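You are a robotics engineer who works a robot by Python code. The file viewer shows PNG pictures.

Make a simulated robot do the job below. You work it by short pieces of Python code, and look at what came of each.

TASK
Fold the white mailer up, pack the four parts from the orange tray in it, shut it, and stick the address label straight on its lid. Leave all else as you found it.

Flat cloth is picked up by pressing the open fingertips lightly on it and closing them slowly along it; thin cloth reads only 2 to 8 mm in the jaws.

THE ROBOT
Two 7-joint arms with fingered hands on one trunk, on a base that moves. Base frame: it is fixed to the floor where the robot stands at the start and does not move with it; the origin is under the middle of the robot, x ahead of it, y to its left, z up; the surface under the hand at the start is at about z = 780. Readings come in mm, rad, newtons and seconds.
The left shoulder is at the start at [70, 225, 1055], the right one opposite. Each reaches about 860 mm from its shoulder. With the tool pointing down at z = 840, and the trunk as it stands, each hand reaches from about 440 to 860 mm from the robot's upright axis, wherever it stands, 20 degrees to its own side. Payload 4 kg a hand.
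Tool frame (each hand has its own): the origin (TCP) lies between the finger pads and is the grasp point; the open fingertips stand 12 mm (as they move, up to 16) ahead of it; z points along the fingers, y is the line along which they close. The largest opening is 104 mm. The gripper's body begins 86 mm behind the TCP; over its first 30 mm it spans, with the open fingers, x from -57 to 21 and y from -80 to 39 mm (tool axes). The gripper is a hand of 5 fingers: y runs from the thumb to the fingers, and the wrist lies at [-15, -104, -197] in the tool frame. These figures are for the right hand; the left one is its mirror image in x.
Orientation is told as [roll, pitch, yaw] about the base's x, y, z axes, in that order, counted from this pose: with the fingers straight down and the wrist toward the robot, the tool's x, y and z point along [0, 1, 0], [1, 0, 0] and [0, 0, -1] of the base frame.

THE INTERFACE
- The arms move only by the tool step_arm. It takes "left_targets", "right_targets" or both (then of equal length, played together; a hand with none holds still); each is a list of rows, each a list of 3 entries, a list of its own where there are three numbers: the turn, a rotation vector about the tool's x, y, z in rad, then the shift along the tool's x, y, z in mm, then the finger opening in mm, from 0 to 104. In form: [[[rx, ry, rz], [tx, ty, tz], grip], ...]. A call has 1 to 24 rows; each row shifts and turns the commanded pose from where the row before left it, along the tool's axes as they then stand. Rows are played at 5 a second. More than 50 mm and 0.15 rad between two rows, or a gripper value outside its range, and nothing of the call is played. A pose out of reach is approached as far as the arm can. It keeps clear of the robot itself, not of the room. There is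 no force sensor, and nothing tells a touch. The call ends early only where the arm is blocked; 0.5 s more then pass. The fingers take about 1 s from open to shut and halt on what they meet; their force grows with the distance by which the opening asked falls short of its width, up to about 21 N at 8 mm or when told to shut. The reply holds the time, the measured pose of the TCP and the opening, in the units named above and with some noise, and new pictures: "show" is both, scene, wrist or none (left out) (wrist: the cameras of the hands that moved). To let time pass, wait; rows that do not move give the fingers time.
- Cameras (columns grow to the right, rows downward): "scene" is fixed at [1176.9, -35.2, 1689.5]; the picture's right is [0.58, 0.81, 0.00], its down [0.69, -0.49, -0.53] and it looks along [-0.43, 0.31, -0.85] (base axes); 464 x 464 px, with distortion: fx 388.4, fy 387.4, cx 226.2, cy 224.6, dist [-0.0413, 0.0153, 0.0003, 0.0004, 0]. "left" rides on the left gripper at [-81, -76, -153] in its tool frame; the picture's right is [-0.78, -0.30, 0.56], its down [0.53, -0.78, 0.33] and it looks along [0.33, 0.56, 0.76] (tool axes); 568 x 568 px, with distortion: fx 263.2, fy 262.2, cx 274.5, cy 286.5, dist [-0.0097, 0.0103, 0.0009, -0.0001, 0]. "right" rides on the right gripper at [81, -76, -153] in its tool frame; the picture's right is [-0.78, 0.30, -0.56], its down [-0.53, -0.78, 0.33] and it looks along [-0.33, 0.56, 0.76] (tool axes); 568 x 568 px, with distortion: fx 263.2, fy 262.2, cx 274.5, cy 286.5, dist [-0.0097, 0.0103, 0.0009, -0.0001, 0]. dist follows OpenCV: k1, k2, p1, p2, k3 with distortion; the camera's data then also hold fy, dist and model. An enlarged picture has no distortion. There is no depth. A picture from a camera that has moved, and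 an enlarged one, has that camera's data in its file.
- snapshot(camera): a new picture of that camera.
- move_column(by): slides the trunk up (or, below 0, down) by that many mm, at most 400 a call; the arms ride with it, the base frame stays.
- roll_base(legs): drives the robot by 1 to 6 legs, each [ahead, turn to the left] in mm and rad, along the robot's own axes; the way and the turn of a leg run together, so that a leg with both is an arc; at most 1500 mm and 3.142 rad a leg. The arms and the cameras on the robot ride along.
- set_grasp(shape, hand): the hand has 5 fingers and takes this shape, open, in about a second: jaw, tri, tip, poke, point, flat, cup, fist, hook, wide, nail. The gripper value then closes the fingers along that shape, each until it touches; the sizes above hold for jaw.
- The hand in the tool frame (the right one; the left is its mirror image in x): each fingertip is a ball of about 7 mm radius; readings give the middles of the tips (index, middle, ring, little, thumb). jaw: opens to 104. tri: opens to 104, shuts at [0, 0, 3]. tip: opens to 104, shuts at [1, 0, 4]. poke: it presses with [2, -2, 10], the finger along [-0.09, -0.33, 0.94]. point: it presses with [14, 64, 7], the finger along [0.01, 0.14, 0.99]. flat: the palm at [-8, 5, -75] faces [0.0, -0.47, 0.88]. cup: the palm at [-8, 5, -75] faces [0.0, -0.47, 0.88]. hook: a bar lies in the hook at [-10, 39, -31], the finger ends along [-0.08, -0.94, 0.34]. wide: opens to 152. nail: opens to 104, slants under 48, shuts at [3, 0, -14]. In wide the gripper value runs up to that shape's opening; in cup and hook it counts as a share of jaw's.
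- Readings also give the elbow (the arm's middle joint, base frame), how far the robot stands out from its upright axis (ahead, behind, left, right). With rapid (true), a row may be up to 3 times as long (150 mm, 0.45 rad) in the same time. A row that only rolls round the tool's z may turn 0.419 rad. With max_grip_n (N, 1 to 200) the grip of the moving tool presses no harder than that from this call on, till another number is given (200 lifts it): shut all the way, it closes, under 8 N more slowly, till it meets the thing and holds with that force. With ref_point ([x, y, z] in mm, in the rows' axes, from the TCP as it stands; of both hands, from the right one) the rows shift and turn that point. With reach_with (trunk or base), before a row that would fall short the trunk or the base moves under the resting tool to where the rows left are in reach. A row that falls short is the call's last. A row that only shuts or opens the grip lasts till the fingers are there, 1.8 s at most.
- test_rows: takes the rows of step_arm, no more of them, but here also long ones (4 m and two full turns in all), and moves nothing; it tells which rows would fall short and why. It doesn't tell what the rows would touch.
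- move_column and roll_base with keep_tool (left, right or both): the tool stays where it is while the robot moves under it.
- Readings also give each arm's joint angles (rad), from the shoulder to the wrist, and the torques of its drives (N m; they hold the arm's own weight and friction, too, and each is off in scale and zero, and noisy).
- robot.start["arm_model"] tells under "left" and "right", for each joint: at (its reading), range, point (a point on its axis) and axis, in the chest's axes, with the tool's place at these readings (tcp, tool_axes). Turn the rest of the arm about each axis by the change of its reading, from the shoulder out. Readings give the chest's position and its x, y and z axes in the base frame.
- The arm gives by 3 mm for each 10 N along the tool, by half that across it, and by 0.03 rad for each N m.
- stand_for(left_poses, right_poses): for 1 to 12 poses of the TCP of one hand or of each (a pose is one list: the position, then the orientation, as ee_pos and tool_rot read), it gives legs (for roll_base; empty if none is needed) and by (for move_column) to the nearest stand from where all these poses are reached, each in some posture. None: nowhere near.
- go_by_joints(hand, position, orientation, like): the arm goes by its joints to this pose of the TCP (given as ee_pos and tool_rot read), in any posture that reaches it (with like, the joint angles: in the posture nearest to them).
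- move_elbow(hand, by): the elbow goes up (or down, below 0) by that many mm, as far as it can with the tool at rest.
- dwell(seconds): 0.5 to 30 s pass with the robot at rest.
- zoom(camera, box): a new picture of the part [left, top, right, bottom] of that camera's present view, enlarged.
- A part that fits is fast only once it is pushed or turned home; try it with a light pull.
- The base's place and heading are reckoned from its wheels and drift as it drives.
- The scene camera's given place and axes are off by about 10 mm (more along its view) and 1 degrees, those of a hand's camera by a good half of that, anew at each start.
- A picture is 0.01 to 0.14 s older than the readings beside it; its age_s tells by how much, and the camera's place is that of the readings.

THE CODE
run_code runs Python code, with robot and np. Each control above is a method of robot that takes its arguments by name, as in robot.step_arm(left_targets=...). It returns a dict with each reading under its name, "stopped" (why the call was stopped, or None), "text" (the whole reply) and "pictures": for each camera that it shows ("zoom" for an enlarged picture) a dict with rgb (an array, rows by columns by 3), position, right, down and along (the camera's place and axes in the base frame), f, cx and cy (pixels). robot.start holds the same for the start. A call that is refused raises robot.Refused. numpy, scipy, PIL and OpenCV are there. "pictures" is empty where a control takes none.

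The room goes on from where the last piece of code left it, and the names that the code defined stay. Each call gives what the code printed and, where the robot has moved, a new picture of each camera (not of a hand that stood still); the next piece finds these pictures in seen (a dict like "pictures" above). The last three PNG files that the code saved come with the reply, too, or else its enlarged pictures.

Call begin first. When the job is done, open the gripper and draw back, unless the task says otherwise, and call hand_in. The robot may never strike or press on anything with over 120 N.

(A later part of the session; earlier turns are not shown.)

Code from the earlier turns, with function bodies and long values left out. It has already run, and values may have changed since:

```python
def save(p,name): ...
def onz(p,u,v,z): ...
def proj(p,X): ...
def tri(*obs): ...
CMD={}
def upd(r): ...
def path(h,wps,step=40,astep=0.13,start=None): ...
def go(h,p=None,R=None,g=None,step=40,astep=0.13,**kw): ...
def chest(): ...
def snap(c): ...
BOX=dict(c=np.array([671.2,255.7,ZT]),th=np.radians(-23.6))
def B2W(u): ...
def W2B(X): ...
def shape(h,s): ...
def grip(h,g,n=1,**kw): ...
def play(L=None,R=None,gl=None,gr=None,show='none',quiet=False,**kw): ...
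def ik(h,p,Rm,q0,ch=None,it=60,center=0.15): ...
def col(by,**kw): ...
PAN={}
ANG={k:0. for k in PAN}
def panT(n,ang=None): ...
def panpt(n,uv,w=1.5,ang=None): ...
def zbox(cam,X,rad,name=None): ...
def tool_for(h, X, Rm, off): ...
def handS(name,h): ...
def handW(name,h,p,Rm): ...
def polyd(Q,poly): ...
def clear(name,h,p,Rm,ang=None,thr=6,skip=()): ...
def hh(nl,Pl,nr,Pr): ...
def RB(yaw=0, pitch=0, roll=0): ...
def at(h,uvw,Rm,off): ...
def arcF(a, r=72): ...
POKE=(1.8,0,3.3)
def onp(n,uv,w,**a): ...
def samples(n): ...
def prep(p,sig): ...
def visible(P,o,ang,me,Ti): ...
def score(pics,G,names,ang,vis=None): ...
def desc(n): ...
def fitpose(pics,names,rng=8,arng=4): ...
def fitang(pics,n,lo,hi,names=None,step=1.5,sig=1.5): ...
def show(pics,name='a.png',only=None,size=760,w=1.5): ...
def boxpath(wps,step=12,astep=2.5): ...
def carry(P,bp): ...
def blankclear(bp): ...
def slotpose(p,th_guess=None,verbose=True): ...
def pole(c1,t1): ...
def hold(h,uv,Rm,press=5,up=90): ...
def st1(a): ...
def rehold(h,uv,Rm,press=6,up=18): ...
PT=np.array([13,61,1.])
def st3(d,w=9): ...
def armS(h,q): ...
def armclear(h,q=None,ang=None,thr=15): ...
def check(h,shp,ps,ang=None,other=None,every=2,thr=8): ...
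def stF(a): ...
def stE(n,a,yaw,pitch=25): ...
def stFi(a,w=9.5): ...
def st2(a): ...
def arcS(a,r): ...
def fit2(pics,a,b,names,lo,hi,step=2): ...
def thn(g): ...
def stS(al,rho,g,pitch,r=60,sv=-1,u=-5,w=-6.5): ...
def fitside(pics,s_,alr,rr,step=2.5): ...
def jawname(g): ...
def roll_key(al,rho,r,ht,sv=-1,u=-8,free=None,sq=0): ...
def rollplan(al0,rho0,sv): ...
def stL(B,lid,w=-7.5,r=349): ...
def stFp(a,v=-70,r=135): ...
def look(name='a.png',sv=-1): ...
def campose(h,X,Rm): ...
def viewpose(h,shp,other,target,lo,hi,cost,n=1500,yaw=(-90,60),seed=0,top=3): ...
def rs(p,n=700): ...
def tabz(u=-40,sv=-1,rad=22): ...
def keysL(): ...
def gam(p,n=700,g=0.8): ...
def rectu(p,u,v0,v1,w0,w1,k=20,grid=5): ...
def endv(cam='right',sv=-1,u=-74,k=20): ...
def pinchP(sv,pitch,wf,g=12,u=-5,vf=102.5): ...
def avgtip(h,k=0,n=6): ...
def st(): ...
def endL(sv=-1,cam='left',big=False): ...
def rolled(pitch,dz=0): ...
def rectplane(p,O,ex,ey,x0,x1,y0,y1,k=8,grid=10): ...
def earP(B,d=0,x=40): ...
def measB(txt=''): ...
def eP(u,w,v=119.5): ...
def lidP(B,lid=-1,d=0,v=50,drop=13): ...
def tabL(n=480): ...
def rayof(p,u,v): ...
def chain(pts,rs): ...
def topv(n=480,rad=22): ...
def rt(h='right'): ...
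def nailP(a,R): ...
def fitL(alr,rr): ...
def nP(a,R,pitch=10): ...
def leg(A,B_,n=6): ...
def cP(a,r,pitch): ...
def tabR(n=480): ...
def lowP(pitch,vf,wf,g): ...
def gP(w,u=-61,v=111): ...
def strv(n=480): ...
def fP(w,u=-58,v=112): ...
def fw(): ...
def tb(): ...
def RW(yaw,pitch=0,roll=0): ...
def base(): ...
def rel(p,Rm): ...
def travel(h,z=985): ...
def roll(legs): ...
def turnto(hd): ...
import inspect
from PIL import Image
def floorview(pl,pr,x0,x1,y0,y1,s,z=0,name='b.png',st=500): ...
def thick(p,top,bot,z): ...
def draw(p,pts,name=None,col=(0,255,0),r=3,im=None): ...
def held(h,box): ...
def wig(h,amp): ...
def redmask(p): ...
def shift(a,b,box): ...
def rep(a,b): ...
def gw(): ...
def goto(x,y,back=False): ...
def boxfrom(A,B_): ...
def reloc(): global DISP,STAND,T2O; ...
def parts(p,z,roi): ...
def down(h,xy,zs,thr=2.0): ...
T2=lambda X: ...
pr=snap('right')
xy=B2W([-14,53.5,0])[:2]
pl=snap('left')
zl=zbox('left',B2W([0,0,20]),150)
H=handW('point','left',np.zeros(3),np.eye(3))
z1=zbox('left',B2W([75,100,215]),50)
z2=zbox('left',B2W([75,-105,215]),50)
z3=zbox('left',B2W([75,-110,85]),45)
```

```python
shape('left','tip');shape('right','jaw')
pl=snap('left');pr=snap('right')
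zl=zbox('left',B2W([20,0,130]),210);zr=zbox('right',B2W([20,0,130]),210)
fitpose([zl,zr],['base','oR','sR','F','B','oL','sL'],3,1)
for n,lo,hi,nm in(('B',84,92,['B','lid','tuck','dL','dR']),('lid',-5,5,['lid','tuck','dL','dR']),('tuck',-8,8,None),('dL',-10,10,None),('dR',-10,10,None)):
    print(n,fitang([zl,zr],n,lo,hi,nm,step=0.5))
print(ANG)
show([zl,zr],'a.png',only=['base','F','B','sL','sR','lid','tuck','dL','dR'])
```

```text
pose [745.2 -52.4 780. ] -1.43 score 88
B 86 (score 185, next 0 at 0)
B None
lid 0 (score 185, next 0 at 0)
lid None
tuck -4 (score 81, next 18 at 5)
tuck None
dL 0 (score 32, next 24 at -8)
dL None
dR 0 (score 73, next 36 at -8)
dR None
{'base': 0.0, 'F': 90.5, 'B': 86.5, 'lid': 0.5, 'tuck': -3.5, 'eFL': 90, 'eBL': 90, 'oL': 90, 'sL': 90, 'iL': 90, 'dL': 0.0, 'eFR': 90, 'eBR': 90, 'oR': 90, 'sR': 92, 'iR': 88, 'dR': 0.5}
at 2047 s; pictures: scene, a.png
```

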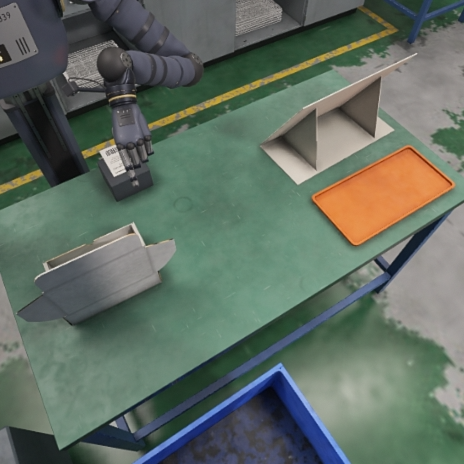

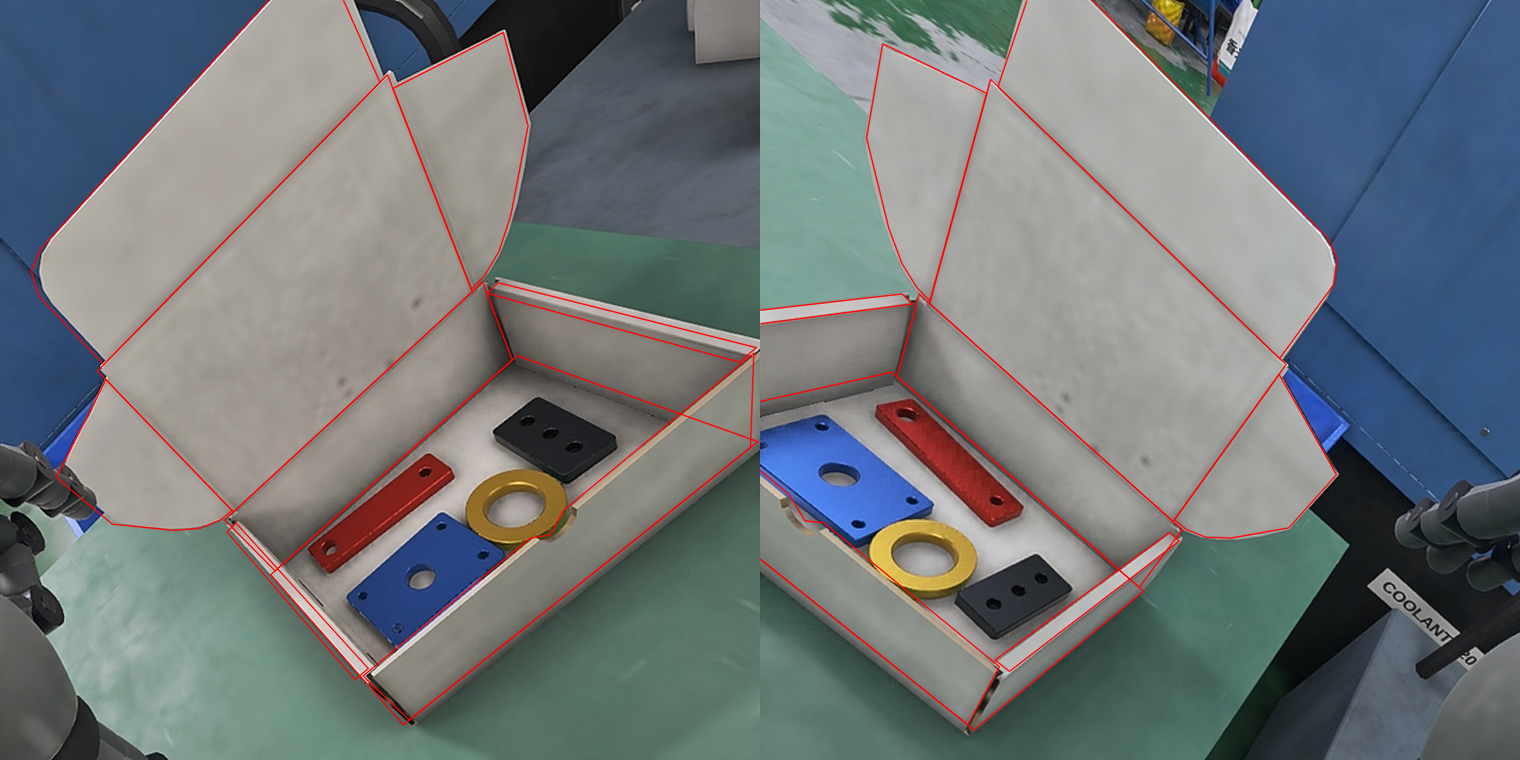

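```python
from scipy.optimize import least_squares
k=568/760
obs=[(zl,'lid',(298.5,-107),2.8,(390,72)),(zl,'lid',(298.5,107),2.8,(104,368)),(zl,'dR',(269,-171),2.8,(504,31)),(zl,'dR',(215,-171),2.8,(530,126)),
(zr,'lid',(298.5,107),2.8,(231,79)),(zr,'lid',(298.5,-107),2.8,(527,367)),(zr,'dL',(269,171),2.8,(124,42)),(zr,'dL',(215,171),2.8,(106,135)),(zr,'dR',(269,-171),2.8,(579,474)),(zr,'dR',(215,-171),2.8,(533,528)),
(zl,'F',(-149,115.5),0,(372,676)),(zr,'F',(-149,-115.5),0,(238,669)),(zl,'F',(-76,117),0,(411,723)),(zr,'F',(-76,-117),0,(208,733)),(zl,'F',(-149,-10),0,(577,508)),(zl,'B',(150,-115.5),2.8,(489,281)),(zr,'B',(150,115.5),2.8,(158,294))]
def fitpts(obs,angs,k=1,pose=True):
    x0=[BOX['c'][0],BOX['c'][1],np.degrees(BOX['th'])]+[ANG[a] for a in angs]
    def f(x):
        if pose: BOX['c']=np.array([x[0],x[1],780.]);BOX['th']=np.radians(x[2])
        for a,v in zip(angs,x[3:]): ANG[a]=float(v)
        return np.concatenate([proj(p,B2W(panpt(n,uv,w)))[0]-np.array(px)*k for p,n,uv,w,px in obs])
    r=least_squares(f,x0,loss='soft_l1',diff_step=1e-4,x_scale=1.0);res=f(r.x);print(r.x.round(1),'res',np.hypot(res[::2],res[1::2]).round(1))
ANG.update(lid=0,tuck=0,dL=0,dR=0)
fitpts(obs,['B','F'],k)
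for a,b in((0,5),(1,4),(2,8),(3,9)):
    X,e=tri((zl,*(np.array(obs[a][4])*k)),(zr,*(np.array(obs[b][4])*k)));print(W2B(X).round(1),e,panpt(*obs[a][1:4]).round(1))
show([zl,zr],'a.png',only=['base','F','B','sL','sR','lid','tuck','dL','dR'])
```

```text
[743.8 -54.4  -1.2  86.2  90.4] res [0.8 3.6 1.2 2.3 1.7 0.9 2.5 3.1 1.5 2.4 1.6 2.4 1.9 1.3 3.9 2.2 1.6]
[  89.  -107.1  223.2] [0.1, 0.1] [[  89.6 -107.   223.6]]
[ 86.1 104.9 224.7] [1.2, 1.2] [[ 89.6 107.  223.6]]
[  88.1 -170.7  194.3] [0.9, 0.9] [[  87.6 -171.   194.2]]
[  86.5 -172.   138.7] [1.6, 1.6] [[  84.  -171.   140.3]]
at 2047 s; pictures: a.png
```

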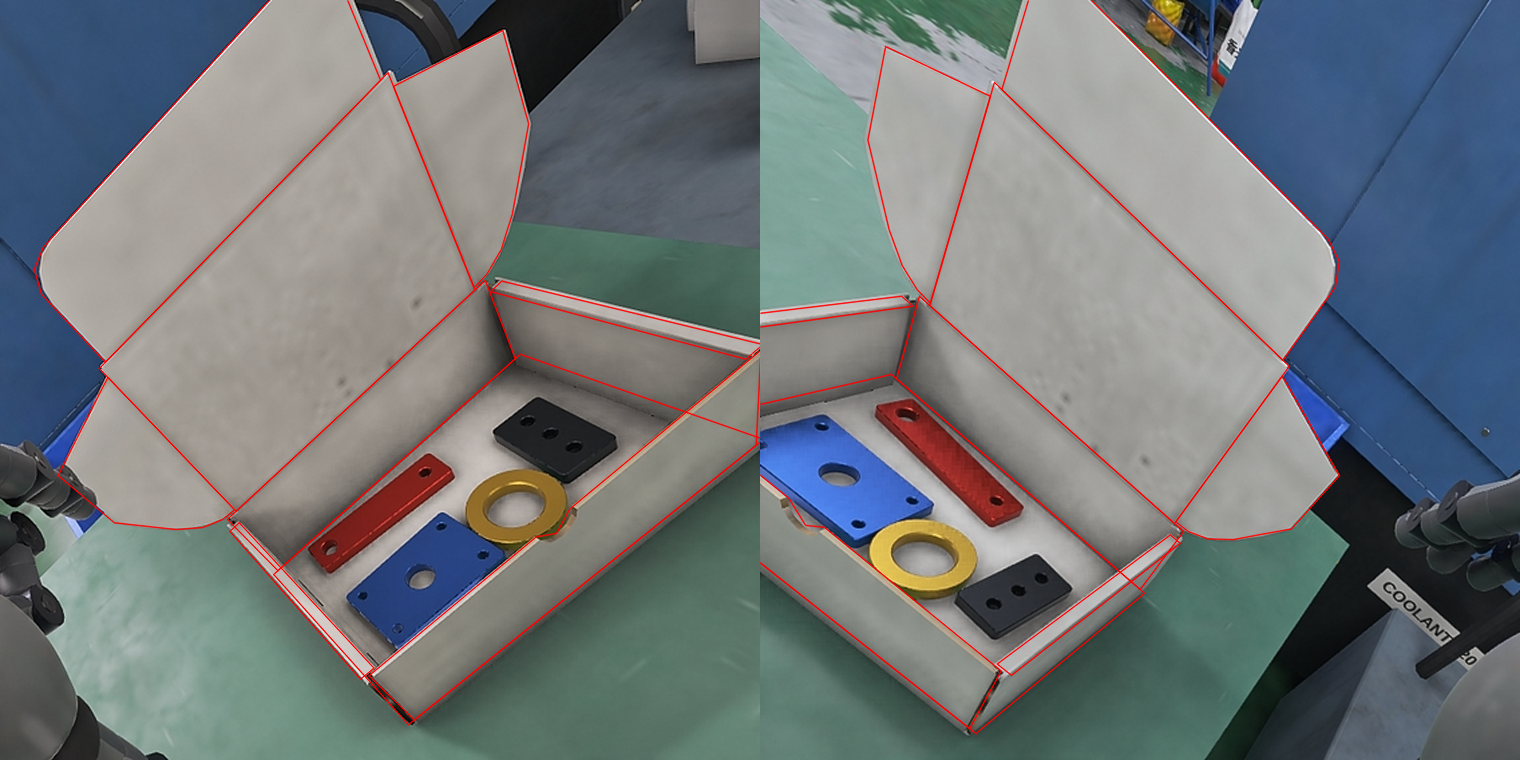

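```python
def pandist(shp,h,P,n,ang,part='index'):
    v=handW(shp,h,*P)[part];Ti=np.linalg.inv(panT(n,ang));Q=W2B(v[:,:3])@Ti[:3,:3].T+Ti[:3,3]
    d=np.hypot(polyd(Q[:,:2],PAN[n][3]),Q[:,2]-1.5)-1.5-v[:,3];return d.min(),Q[d.argmin()]
TIPO={'left':np.array([0.6,59.4,2]),'right':np.array([-0.6,59.4,2])}
def flapP(h,al,Rm,r=46,s=104,gap=0):
    n='dL' if h=='left' else 'dR';sg=1 if h=='left' else -1;a=dict(ANG);a[n]=al;off=-7-gap
    for i in range(4):
        X=panpt(n,(150+s,sg*(107+r)),off,a)[0];P=(B2W(X)-Rm@TIPO[h],Rm)
        d,_=pandist('tip104',h,P,n,a);off+=d-gap
    return P
def holdP(v,drop=20): return (B2W(panpt('tuck',(298.5+drop,v),1.4)[0]),RB(0,-3))
def evalplan(h,Rm,vh,dz):
    o='right' if h=='left' else 'left';n='dL' if h=='left' else 'dR';c,C=chest();ch=(c+[0,0,dz],C);HP=holdP(vh)
    q,e,mg,el=ik(o,*HP,[0.6,0.6,-0.7,1.5,0.9,-1.1,0.2],ch);print('hold',q.round(1),'e %.3f mg %.2f'%(e,mg),el.round())
    q=[0.6,0.6,-0.7,1.5,0.9,-1.1,0.2]
    for al in(0,30,60,90,110,130):
        P=flapP(h,al,Rm);a=dict(ANG);a[n]=al;q,e,mg,el=ik(h,*P,q,ch)
        d=hh('tip104',P,'jaw0',HP) if h=='left' else hh('jaw0',HP,'tip104',P)
        print(al,W2B(P[0]).round(),q.round(1),'e %.3f mg %.2f'%(e,mg),[x for x in clear('tip104',h,*P,a,thr=10) if x[:2]!=('index',n)],d,pandist('tip104',h,P,n,a)[1].round())
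for yaw in(-30,-50):
    evalplan('left',RB(yaw,0),-20,130)
```

```text
hold [ 0.9  0.3 -1.   1.4  0.4 -1.4  0.9] e 0.000 mg 0.64 [ 540. -323. 1189.]
0 [ 57. 182. 180.] [ 0.7  0.5 -0.9  1.4  0.8 -0.9  0. ] e 0.000 mg 0.86 [('middle', 'dL', 6)] (90, 'cam', 'cam') [279. 156.  -6.]
30 [ 29. 185. 182.] [ 0.7  0.5 -0.9  1.5  0.8 -0.9  0.1] e 0.000 mg 0.94 [] (108, 'cam', 'cam') [275. 161.  -7.]
60 [  3. 170. 183.] [ 0.6  0.6 -0.9  1.6  0.7 -1.   0.2] e 0.000 mg 0.90 [] (118, 'cam', 'cam') [271. 163.  -8.]
90 [-10. 144. 184.] [ 0.6  0.5 -1.   1.7  0.6 -1.   0.3] e 0.000 mg 0.85 [] (109, 'wrist', 'cam') [254. 157.  -6.]
110 [ -9. 126. 184.] [ 0.7  0.5 -1.   1.7  0.6 -1.   0.3] e 0.000 mg 0.86 [] (96, 'wrist', 'cam') [254. 156.  -6.]
130 [ -2. 111. 184.] [ 0.7  0.5 -1.   1.6  0.6 -1.   0.4] e 0.000 mg 0.87 [] (81, 'wrist', 'cam') [254. 156.  -7.]
hold [ 0.9  0.3 -1.   1.4  0.4 -1.4  0.9] e 0.000 mg 0.64 [ 540. -323. 1189.]
0 [ 69. 198. 180.] [ 0.8  0.4 -0.9  1.2  1.2 -1.  -0.6] e 0.000 mg 0.85 [('middle', 'dL', 10)] (128, 'cam', 'cam') [275. 159.  -7.]
30 [ 39. 199. 182.] [ 0.7  0.5 -0.9  1.3  1.2 -1.  -0.5] e 0.000 mg 0.93 [] (142, 'cam', 'cam') [275. 163.  -7.]
60 [ 14. 183. 183.] [ 0.7  0.6 -0.9  1.4  1.1 -0.9 -0.4] e 0.000 mg 0.97 [] (131, 'palm', 'cam') [271. 163.  -8.]
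90 [  3. 159. 184.] [ 0.7  0.6 -1.   1.5  1.  -0.9 -0.3] e 0.000 mg 0.96 [] (117, 'palm', 'cam') [254. 156.  -7.]
110 [  4. 141. 184.] [ 0.7  0.5 -1.   1.5  1.  -0.9 -0.3] e 0.000 mg 0.93 [] (105, 'wrist', 'cam') [254. 156.  -6.]
130 [ 11. 126. 184.] [ 0.7  0.5 -1.   1.5  1.  -0.9 -0.2] e 0.000 mg 0.89 [] (90, 'wrist', 'cam') [254. 155.  -7.]
at 2047 s; pictures: none, as the robot has not moved
```

```python
col(130)
HP=holdP(15);up=np.array([0,0,1.])
RLf=RB(-45,0);P0=flapP('left',-8,RLf,r=42,gap=4)
R=path('right',[(B2W([20,-60,345]),RB(5,5)),(HP[0]+up*85,HP[1])],step=35);L=path('left',[(P0[0]+up*110,P0[1])],step=35)
check('right','jaw104',R);check('left','tip104',L)
play(L=L,R=R,gr=44)
R=path('right',[HP],step=20);L=path('left',[P0],step=20)
check('right','jaw43',R,thr=5);check('left','tip104',L,thr=3)
pl=snap('left');pr=snap('right');show([pl,pr],'a.png',only=['lid','tuck','dL','dR'])
```

```text
chest [200.2, -30.1, 1387.5]
  0 [ 669.7 -254.5 1161.9] ['ik e 0.00 mg 0.05']
checked 10 q end [ 0.9  0.1 -0.7  1.5  0.3 -1.6  0.8]
checked 6 q end [ 0.9  0.5 -0.8  1.4  1.1 -1.2 -0.3]
left pos [ 823.4  131.5 1072.3] err [-1.1  1.   3.3] aerr 0.002 grip 96.8 q [ 0.9  0.4 -0.7  1.4  1.  -1.2 -0.3]
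right pos [ 839.5  -43.4 1107.9] err [ 3.  -2.  -0.5] aerr 0.005 grip 44.2 q [ 0.9  0.2 -0.8  1.5  0.3 -1.6  0.8]
checked 5 q end [ 0.8  0.2 -0.9  1.4  0.3 -1.4  0.9]
checked 6 q end [ 0.8  0.4 -0.8  1.2  1.  -1.  -0.5]
at 2057 s; pictures: scene, right, left, a.png
```

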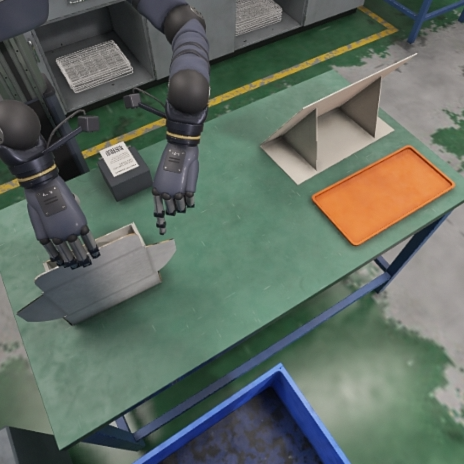

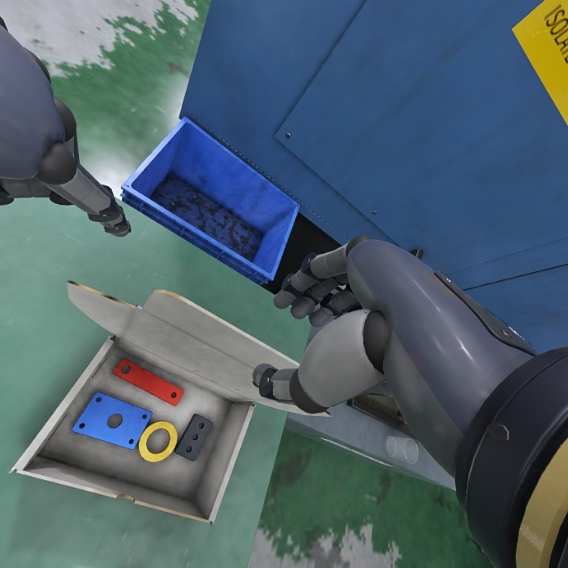

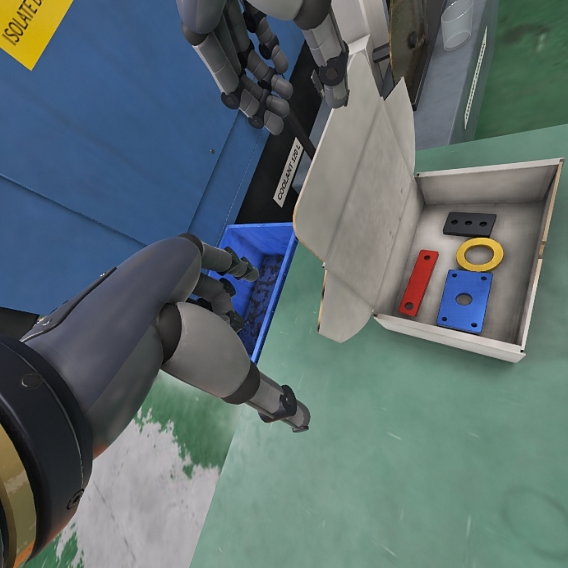

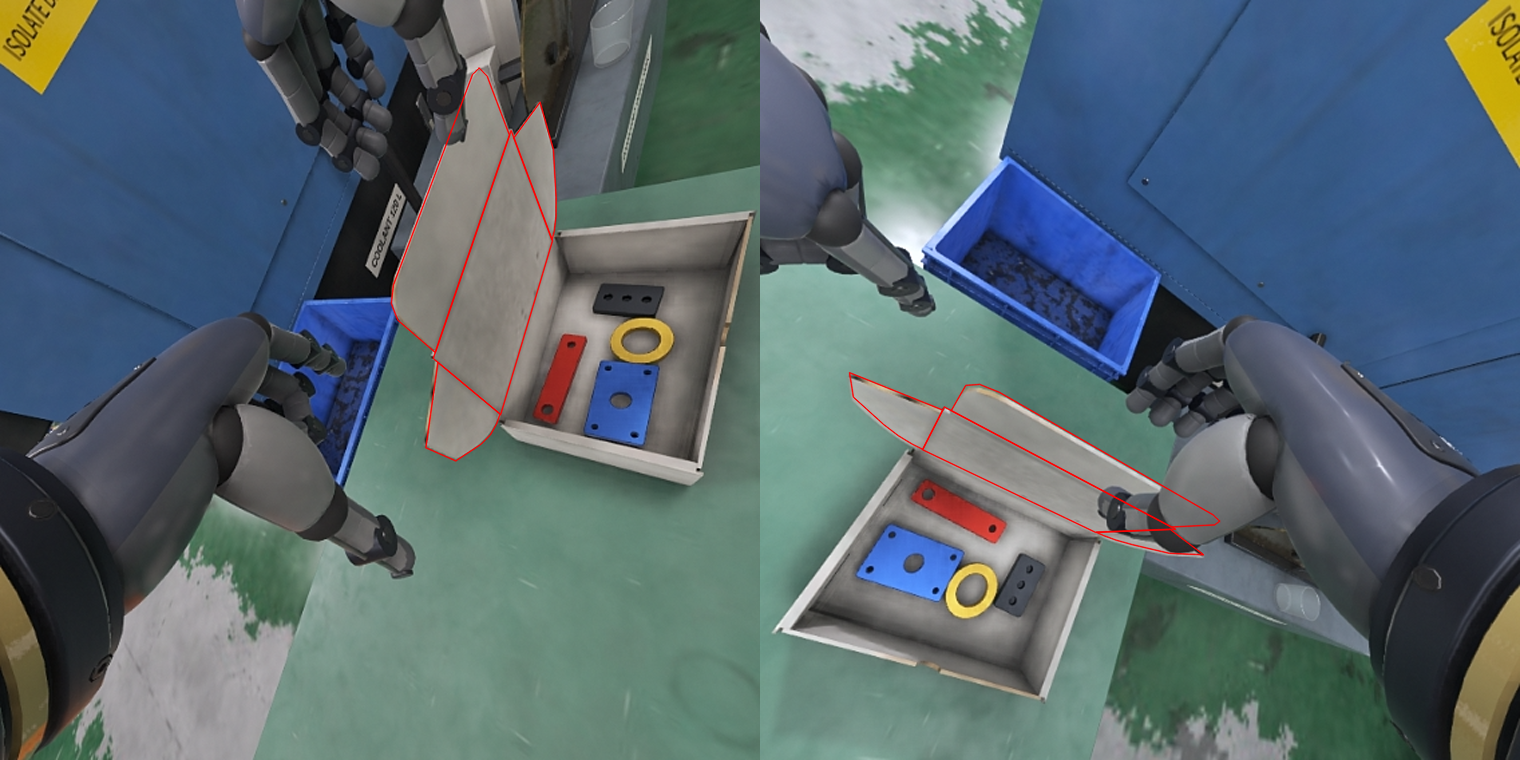

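```python
HP2=(HP[0]+[-2.5,1,0],HP[1])
play(L=L,R=path('right',[HP2],step=20))
play(R=[CMD['right']]*3,gr=[30,18,10],quiet=True)
play(R=[CMD['right']]*2,gr=0,max_grip_n=10)
pl=snap('left');pr=snap('right');show([pl,pr],'a.png',only=['lid','tuck','dL','dR'])
```

```text
left pos [824.4 131.3 961.5] err [-0.1  0.8  2.5] aerr 0.002 grip 96.8 q [ 0.7  0.4 -0.8  1.2  1.  -1.  -0.5]
right pos [ 832.8  -39.4 1024. ] err [-1.2  1.   0.6] aerr 0.005 grip 44.2 q [ 0.8  0.2 -0.8  1.4  0.2 -1.4  0.8]
right pos [ 832.9  -39.5 1023.9] err [-1.1  0.9  0.5] aerr 0.005 grip 6.1 q [ 0.8  0.2 -0.8  1.4  0.2 -1.4  0.8]
at 2066 s; pictures: scene, right, left, a.png
```

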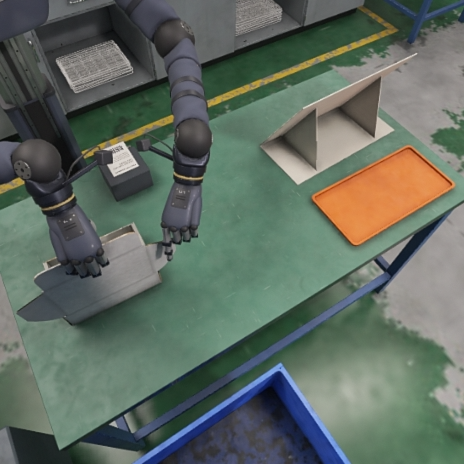

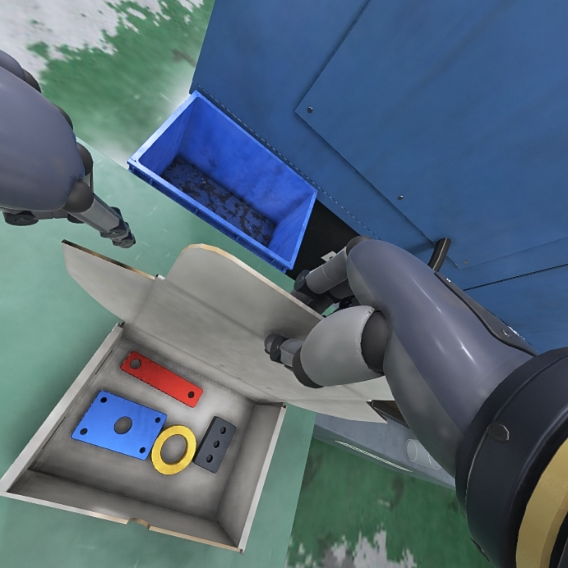

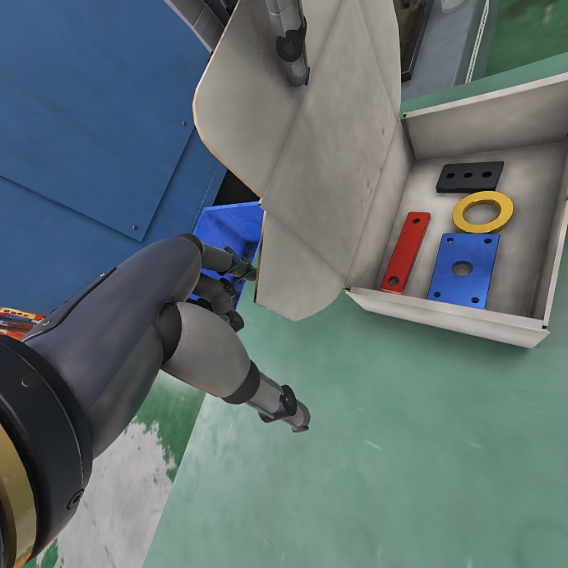

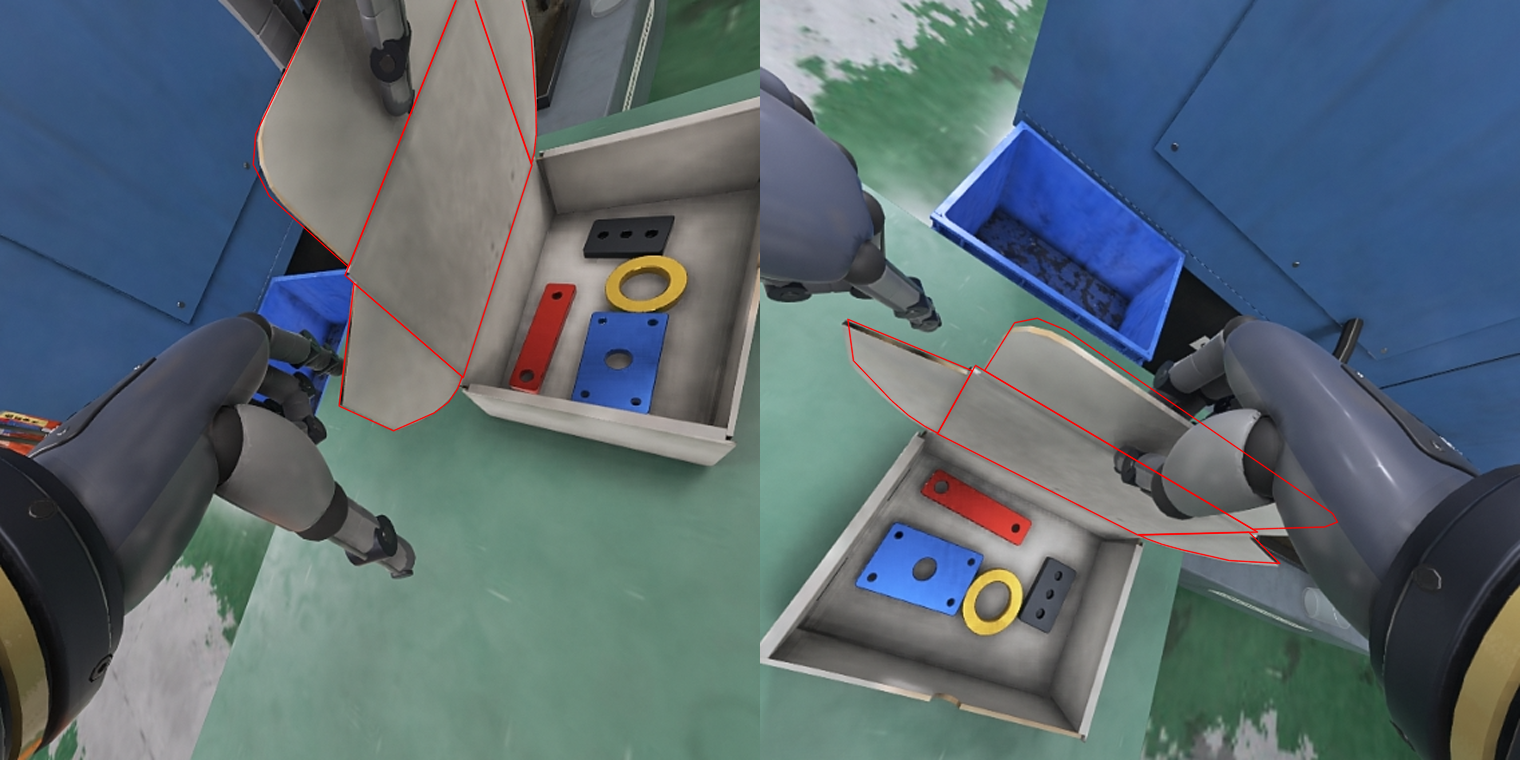

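```python
def arc(h,Rm,a0,a1,st=7,s=99,r0=42,r1=47):
    n=max(1,int(np.ceil(abs(a1-a0)/st)));return [flapP(h,a,Rm,r=r0+(r1-r0)*np.clip(a/90,0,1),s=s) for a in np.linspace(a0,a1,n+1)[1:]]
play(L=[flapP('left',-8,RLf,r=42,gap=3,s=99)]+arc('left',RLf,-8,65))
ANG['dL']=65
pl=snap('left');pr=snap('right');show([pl,pr],'a.png',only=['lid','tuck','dL','dR','F','sL'])
```

```text
left pos [755.3 123.6 961.2] err [-0.2  1.8  2.6] aerr 0.009 grip 94.7 q [ 0.6  0.5 -0.8  1.5  0.9 -1.  -0.3]
at 2072 s; pictures: scene, left, a.png
```

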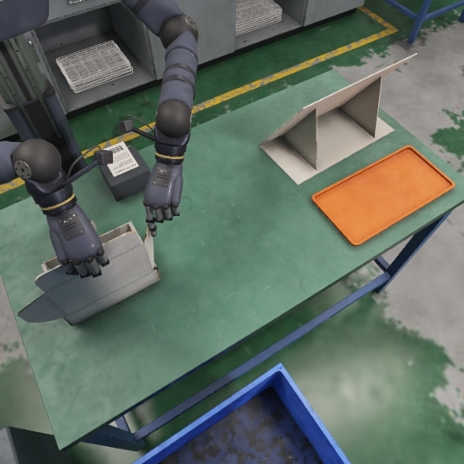

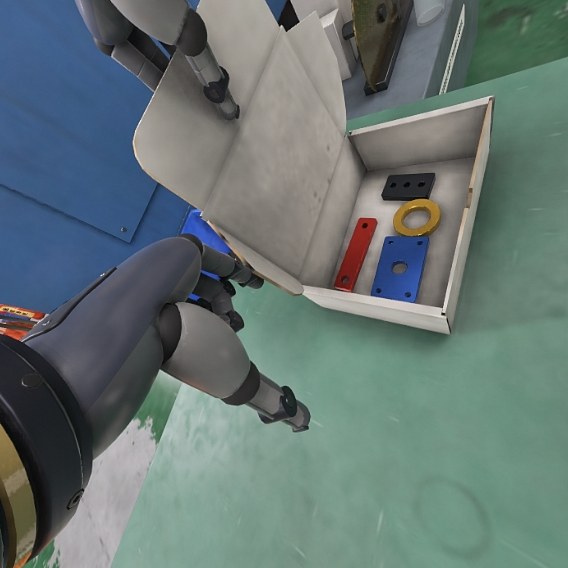

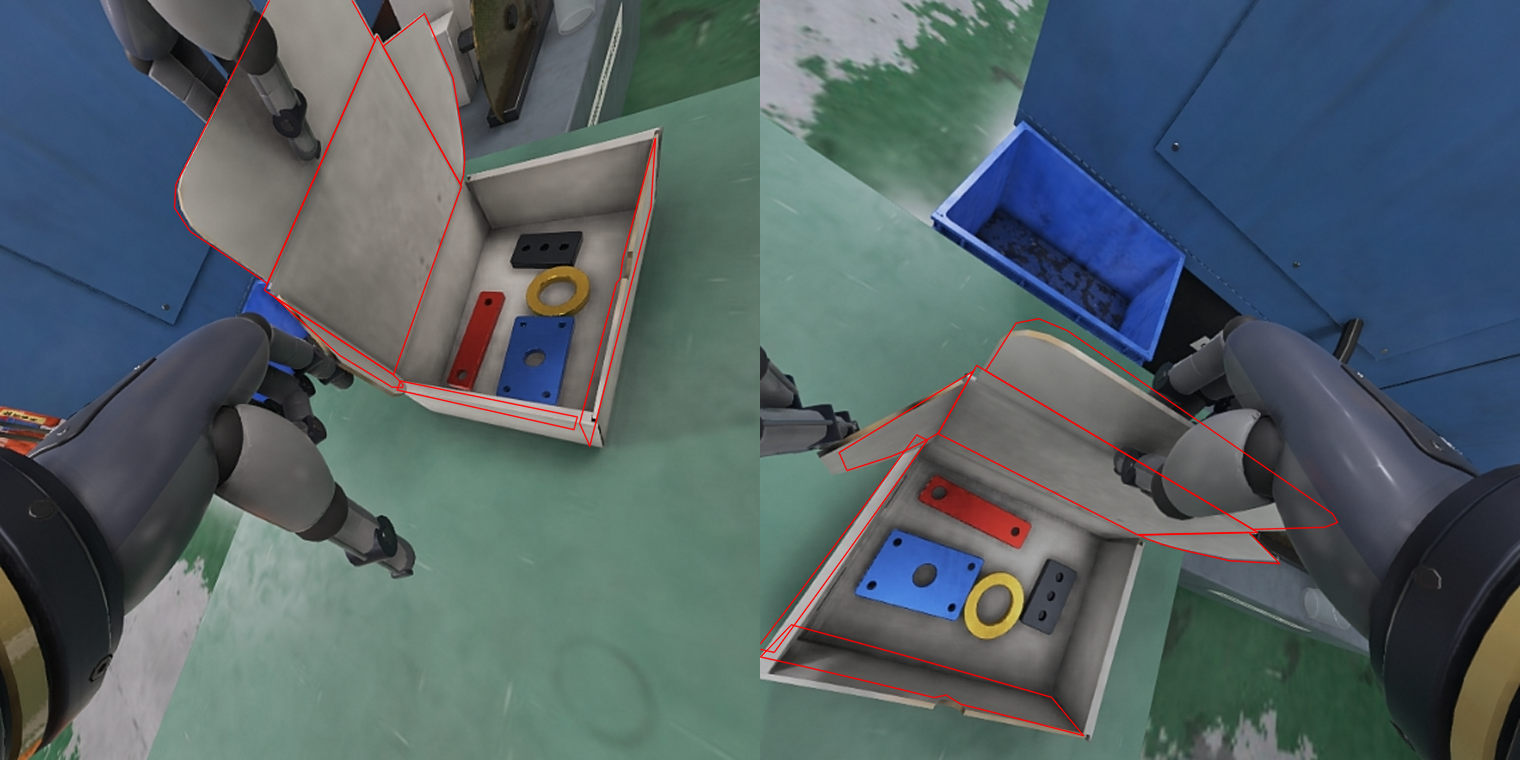

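```python
play(L=arc('left',RLf,65,105))
pl=snap('left');pr=snap('right')
fitpose([pl,pr],['base','oR','sR','F','B','oL','sL','lid'],4,2.5)
fitang([pl,pr],'dL',70,120,None,step=1)
show([pl,pr],'a.png',only=['lid','tuck','dL','dR','F','sL','sR'])
```

```text
left pos [743.9  88.5 961.7] err [-1.3  0.8  2.4] aerr 0.005 grip 90.5 q [ 0.6  0.5 -0.8  1.6  0.8 -1.  -0.2]
pose [742.1 -58.7 780. ] -0.66 score 90
dL 99 (score 42, next 25 at 81)
at 2077 s; pictures: scene, left, a.png
```

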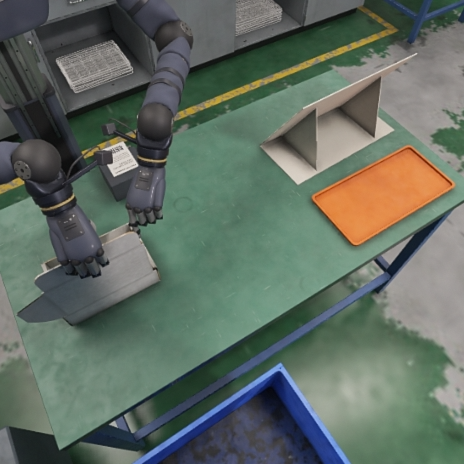

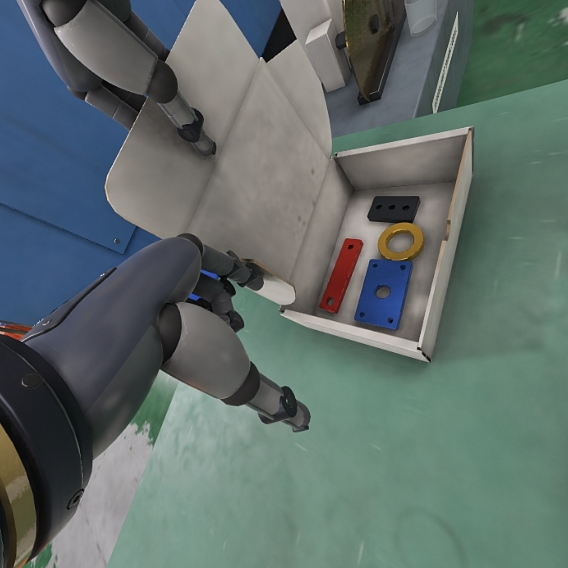

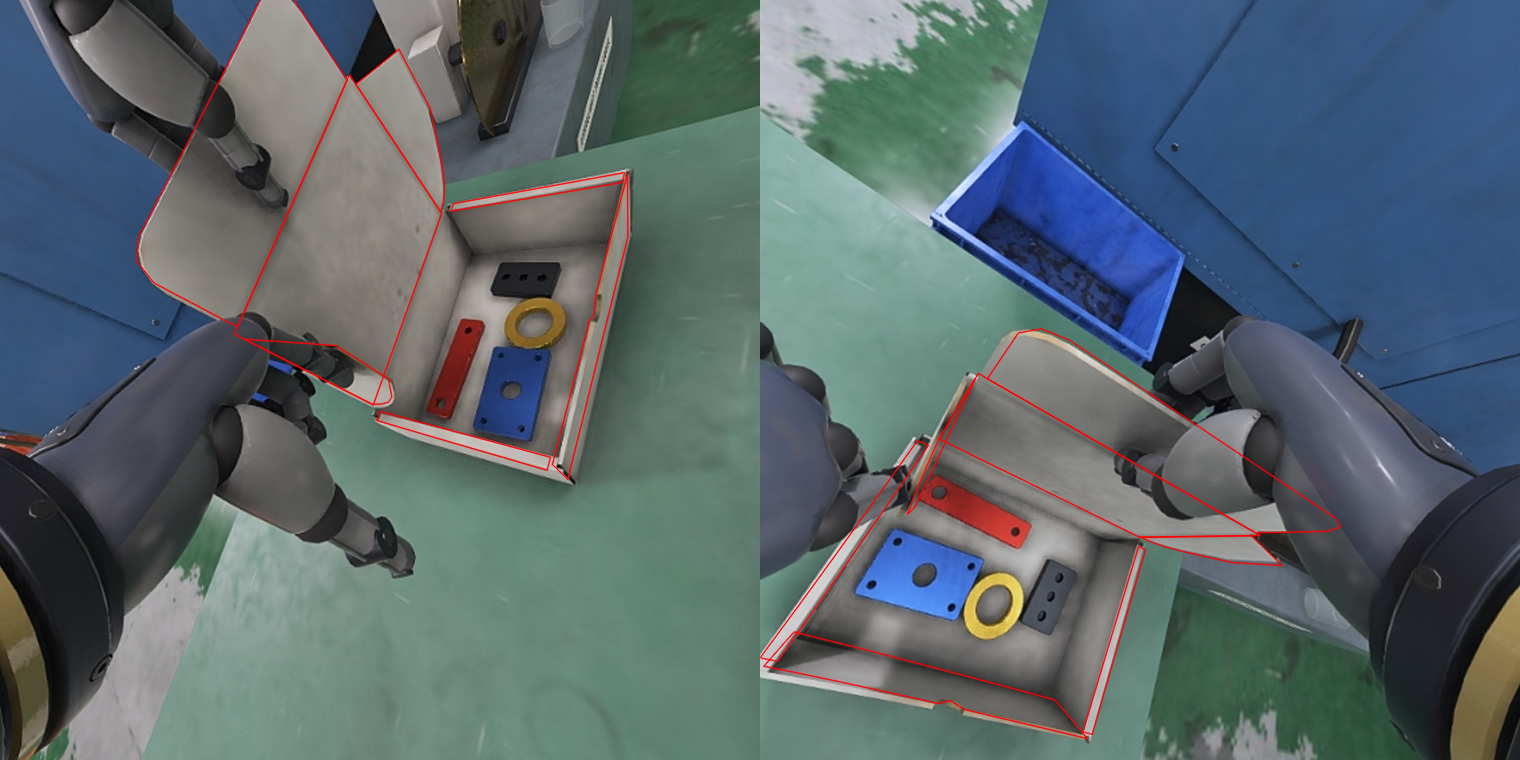

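```python
BOX['c']=np.array([742.5,-56.0,780.]);BOX['th']=np.radians(0.0)
play(L=arc('left',RLf,105,126,5))
zr0=zbox('right',B2W([50,95,170]),75)
play(L=arc('left',RLf,126,72,5),quiet=True)
upd(robot.dwell(seconds=2))
zr=zbox('right',B2W([50,95,170]),75);zl=zbox('left',B2W([60,105,150]),95)
ANG['dL']=90
Image.fromarray(np.hstack([zr0['rgb'],zr['rgb'],zl['rgb']])).save('a.png')
```

```text
left pos [747.4  70.6 961.4] err [-0.4  0.8  2.6] aerr 0.004 grip 92.3 q [ 0.6  0.4 -0.8  1.5  0.8 -1.  -0.2]
at 2087 s; pictures: scene, left, a.png
```

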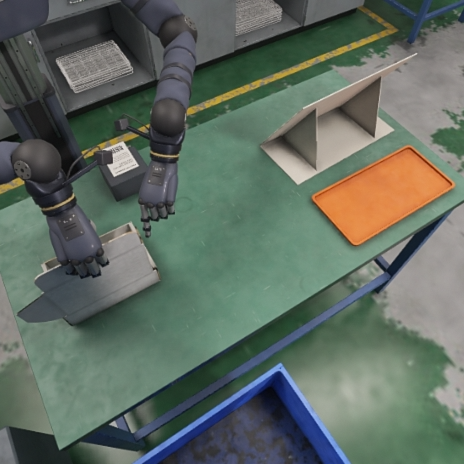

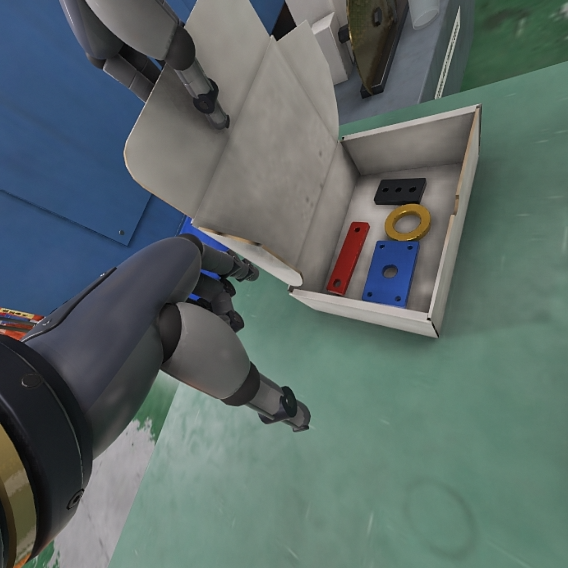

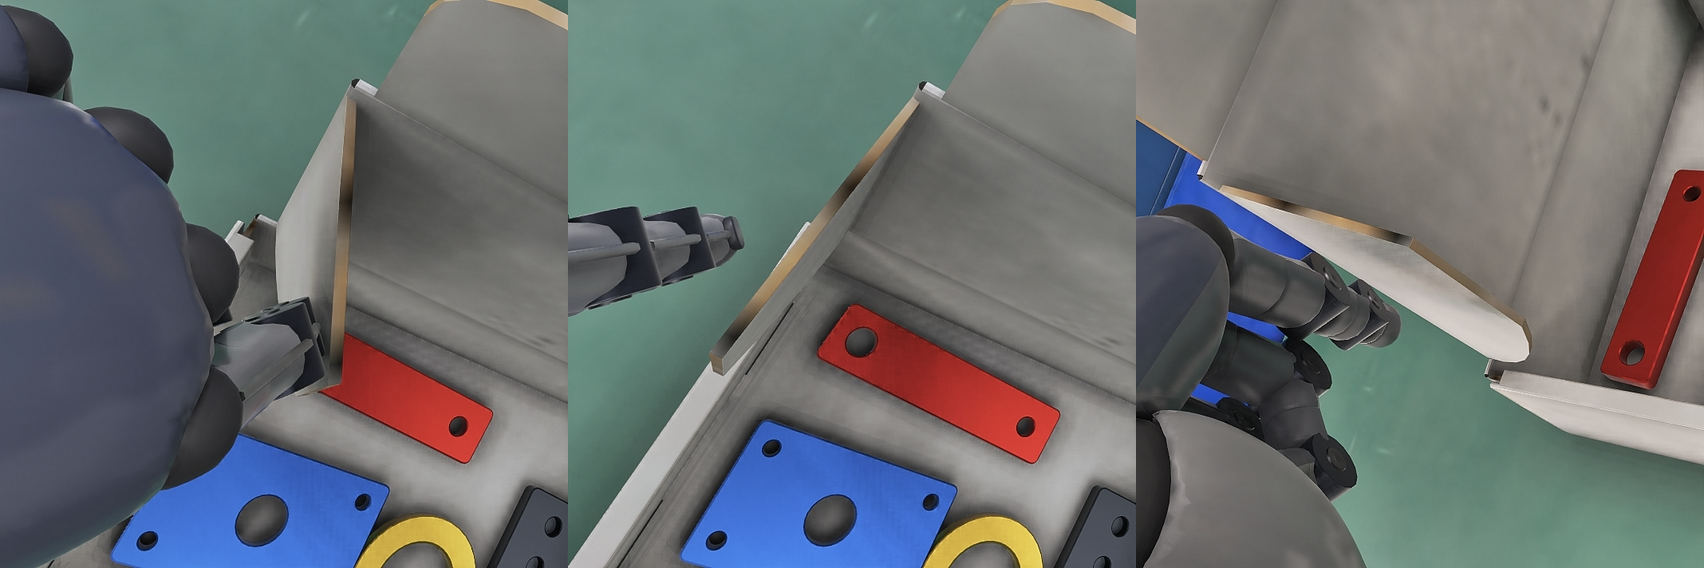

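```python
def flapang(p,n,hinge,tip):
    sg=1 if n=='dL' else -1;a=dict(ANG);a[n]=90
    H=onz(p,*hinge,780+panpt(n,(291,sg*107),0,a)[0][2]);T=onz(p,*tip,780+panpt(n,(269,sg*171),0,a)[0][2]);d=W2B(T)-W2B(H)
    return W2B(H).round(1),W2B(T).round(1),round(float(np.degrees(np.arctan2(-d[0],sg*d[1]))),1),np.hypot(d[0],d[1]).round(1)
print('pushed',flapang(zr0,'dL',(347,101),(329,357)))
print('rest',flapang(zr,'dL',(345,103),(141,356)))
print('tri tip',W2B(tri((zr,141,356),(zl,272,243))[0]),'hinge',W2B(tri((zr,345,103),(zl,87,192))[0]))
pr=snap('right')
print('wall',[W2B(onz(zr,*a,854)).round(1) for a in[(0,503),(135,360),(233,224)]])
print('lid crease',[W2B(onz(zr,*a,1004)).round(1) for a in[(354,92),(568,208)]])
```

```text
pushed (array([ 86.6, 106.3, 216. ]), array([ 36.4,  78.8, 198.3]), 118.7, np.float64(57.2))
rest (array([ 86.4, 106.6, 216. ]), array([ 22.8, 112.4, 198.3]), 84.8, np.float64(63.9))
tri tip [ 22.7 112.1 199.7] hinge [ 86.6 106.6 215.4]
wall [array([-26.6, 128.9,  74. ]), array([ 21. , 121.1,  74. ]), array([ 73.2, 120.5,  74. ])]
lid crease [array([ 87. , 106.1, 224. ]), array([ 87.5,  48.5, 224. ])]
at 2087 s; pictures: none, as the robot has not moved
```

```python
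play(L=arc('left',RLf,72,118,8)+arc('left',RLf,118,132.5,4),quiet=True)
play(L=arc('left',RLf,132.5,72,5),quiet=True)
upd(robot.dwell(seconds=2))
zr=zbox('right',B2W([50,95,170]),75);save(zr,'a.png')
```

```text
at 2094 s; pictures: scene, left, a.png
```

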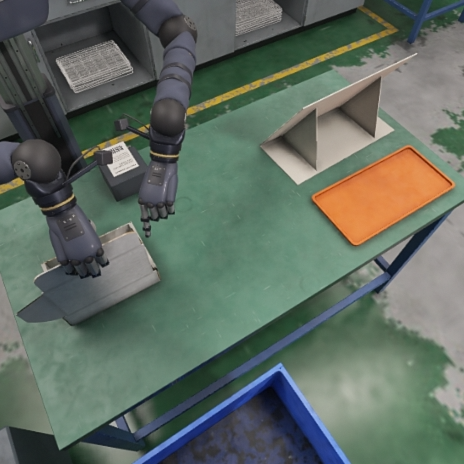

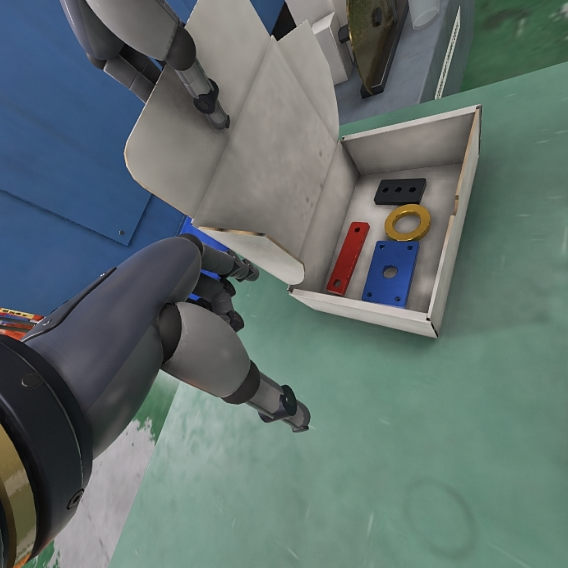

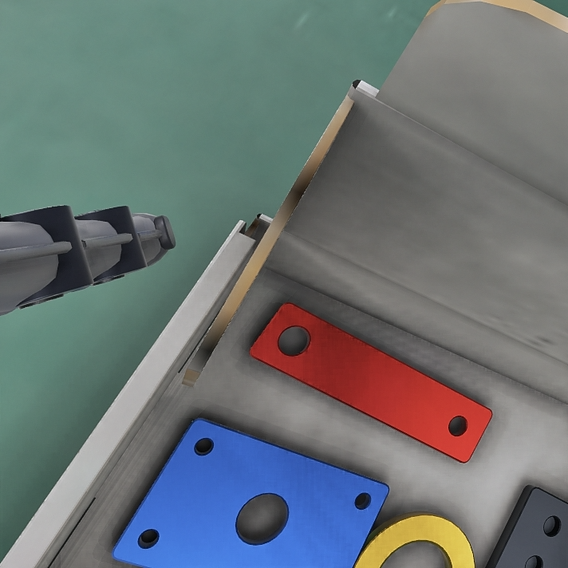

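```python
print('rest',flapang(zr,'dL',(346,97),(187,371)))
print('wall outer top',[W2B(onz(zr,*a,854)).round(1) for a in[(0,524),(240,222)]],'inner',[W2B(onz(zr,*a,854)).round(1) for a in[(20,568),(254,240)]])
ANG['dL']=91
grip('right',12,quiet=True,max_grip_n=200);grip('right',44,quiet=True)
play(R=path('right',[(CMD['right'][0]+up*85,None)],step=20),L=path('left',[(CMD['left'][0]+[0,20,60],None),(B2W([20,190,330]),RB(-25,3))],step=25),quiet=True)
RRf=RB(45,0);P0=flapP('right',-8,RRf,r=42,gap=4,s=99)
R=path('right',[(B2W([70,-150,335]),RB(25,0)),(P0[0]+up*110,P0[1])],step=35);check('right','jaw104',R)
play(R=R,gr=104,quiet=True)
shape('right','tip');shape('left','jaw')
HP=holdP(-15);L=path('left',[(HP[0]+up*85,HP[1])],step=35);check('left','jaw104',L,other='tip104')
play(L=L,gl=44)
pl=snap('left');pr=snap('right');show([pl,pr],'a.png',only=['lid','tuck','dL','dR','F','sL','sR'])
```

```text
rest (array([ 87.6, 106.9, 216. ]), array([ 23.2, 102.9, 198.3]), 93.6, np.float64(64.6))
wall outer top [array([-31.6, 125.1,  74. ]), array([ 74.7, 118.6,  74. ])] inner [array([-40.3, 113.5,  74. ]), array([ 71.1, 111. ,  74. ])]
checked 8 q end [ 0.7  0.7 -0.6  1.5  1.2 -1.2 -0.3]
checked 7 q end [ 1.  -0.1 -0.9  1.2  0.3 -1.5  0.8]
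left pos [ 834.2  -72.  1109.6] err [-0.6 -1.   1.2] aerr 0.005 grip 43.7 q [ 1.  -0.1 -1.   1.2  0.3 -1.5  0.9]
at 2108 s; pictures: scene, right, left, a.png
```

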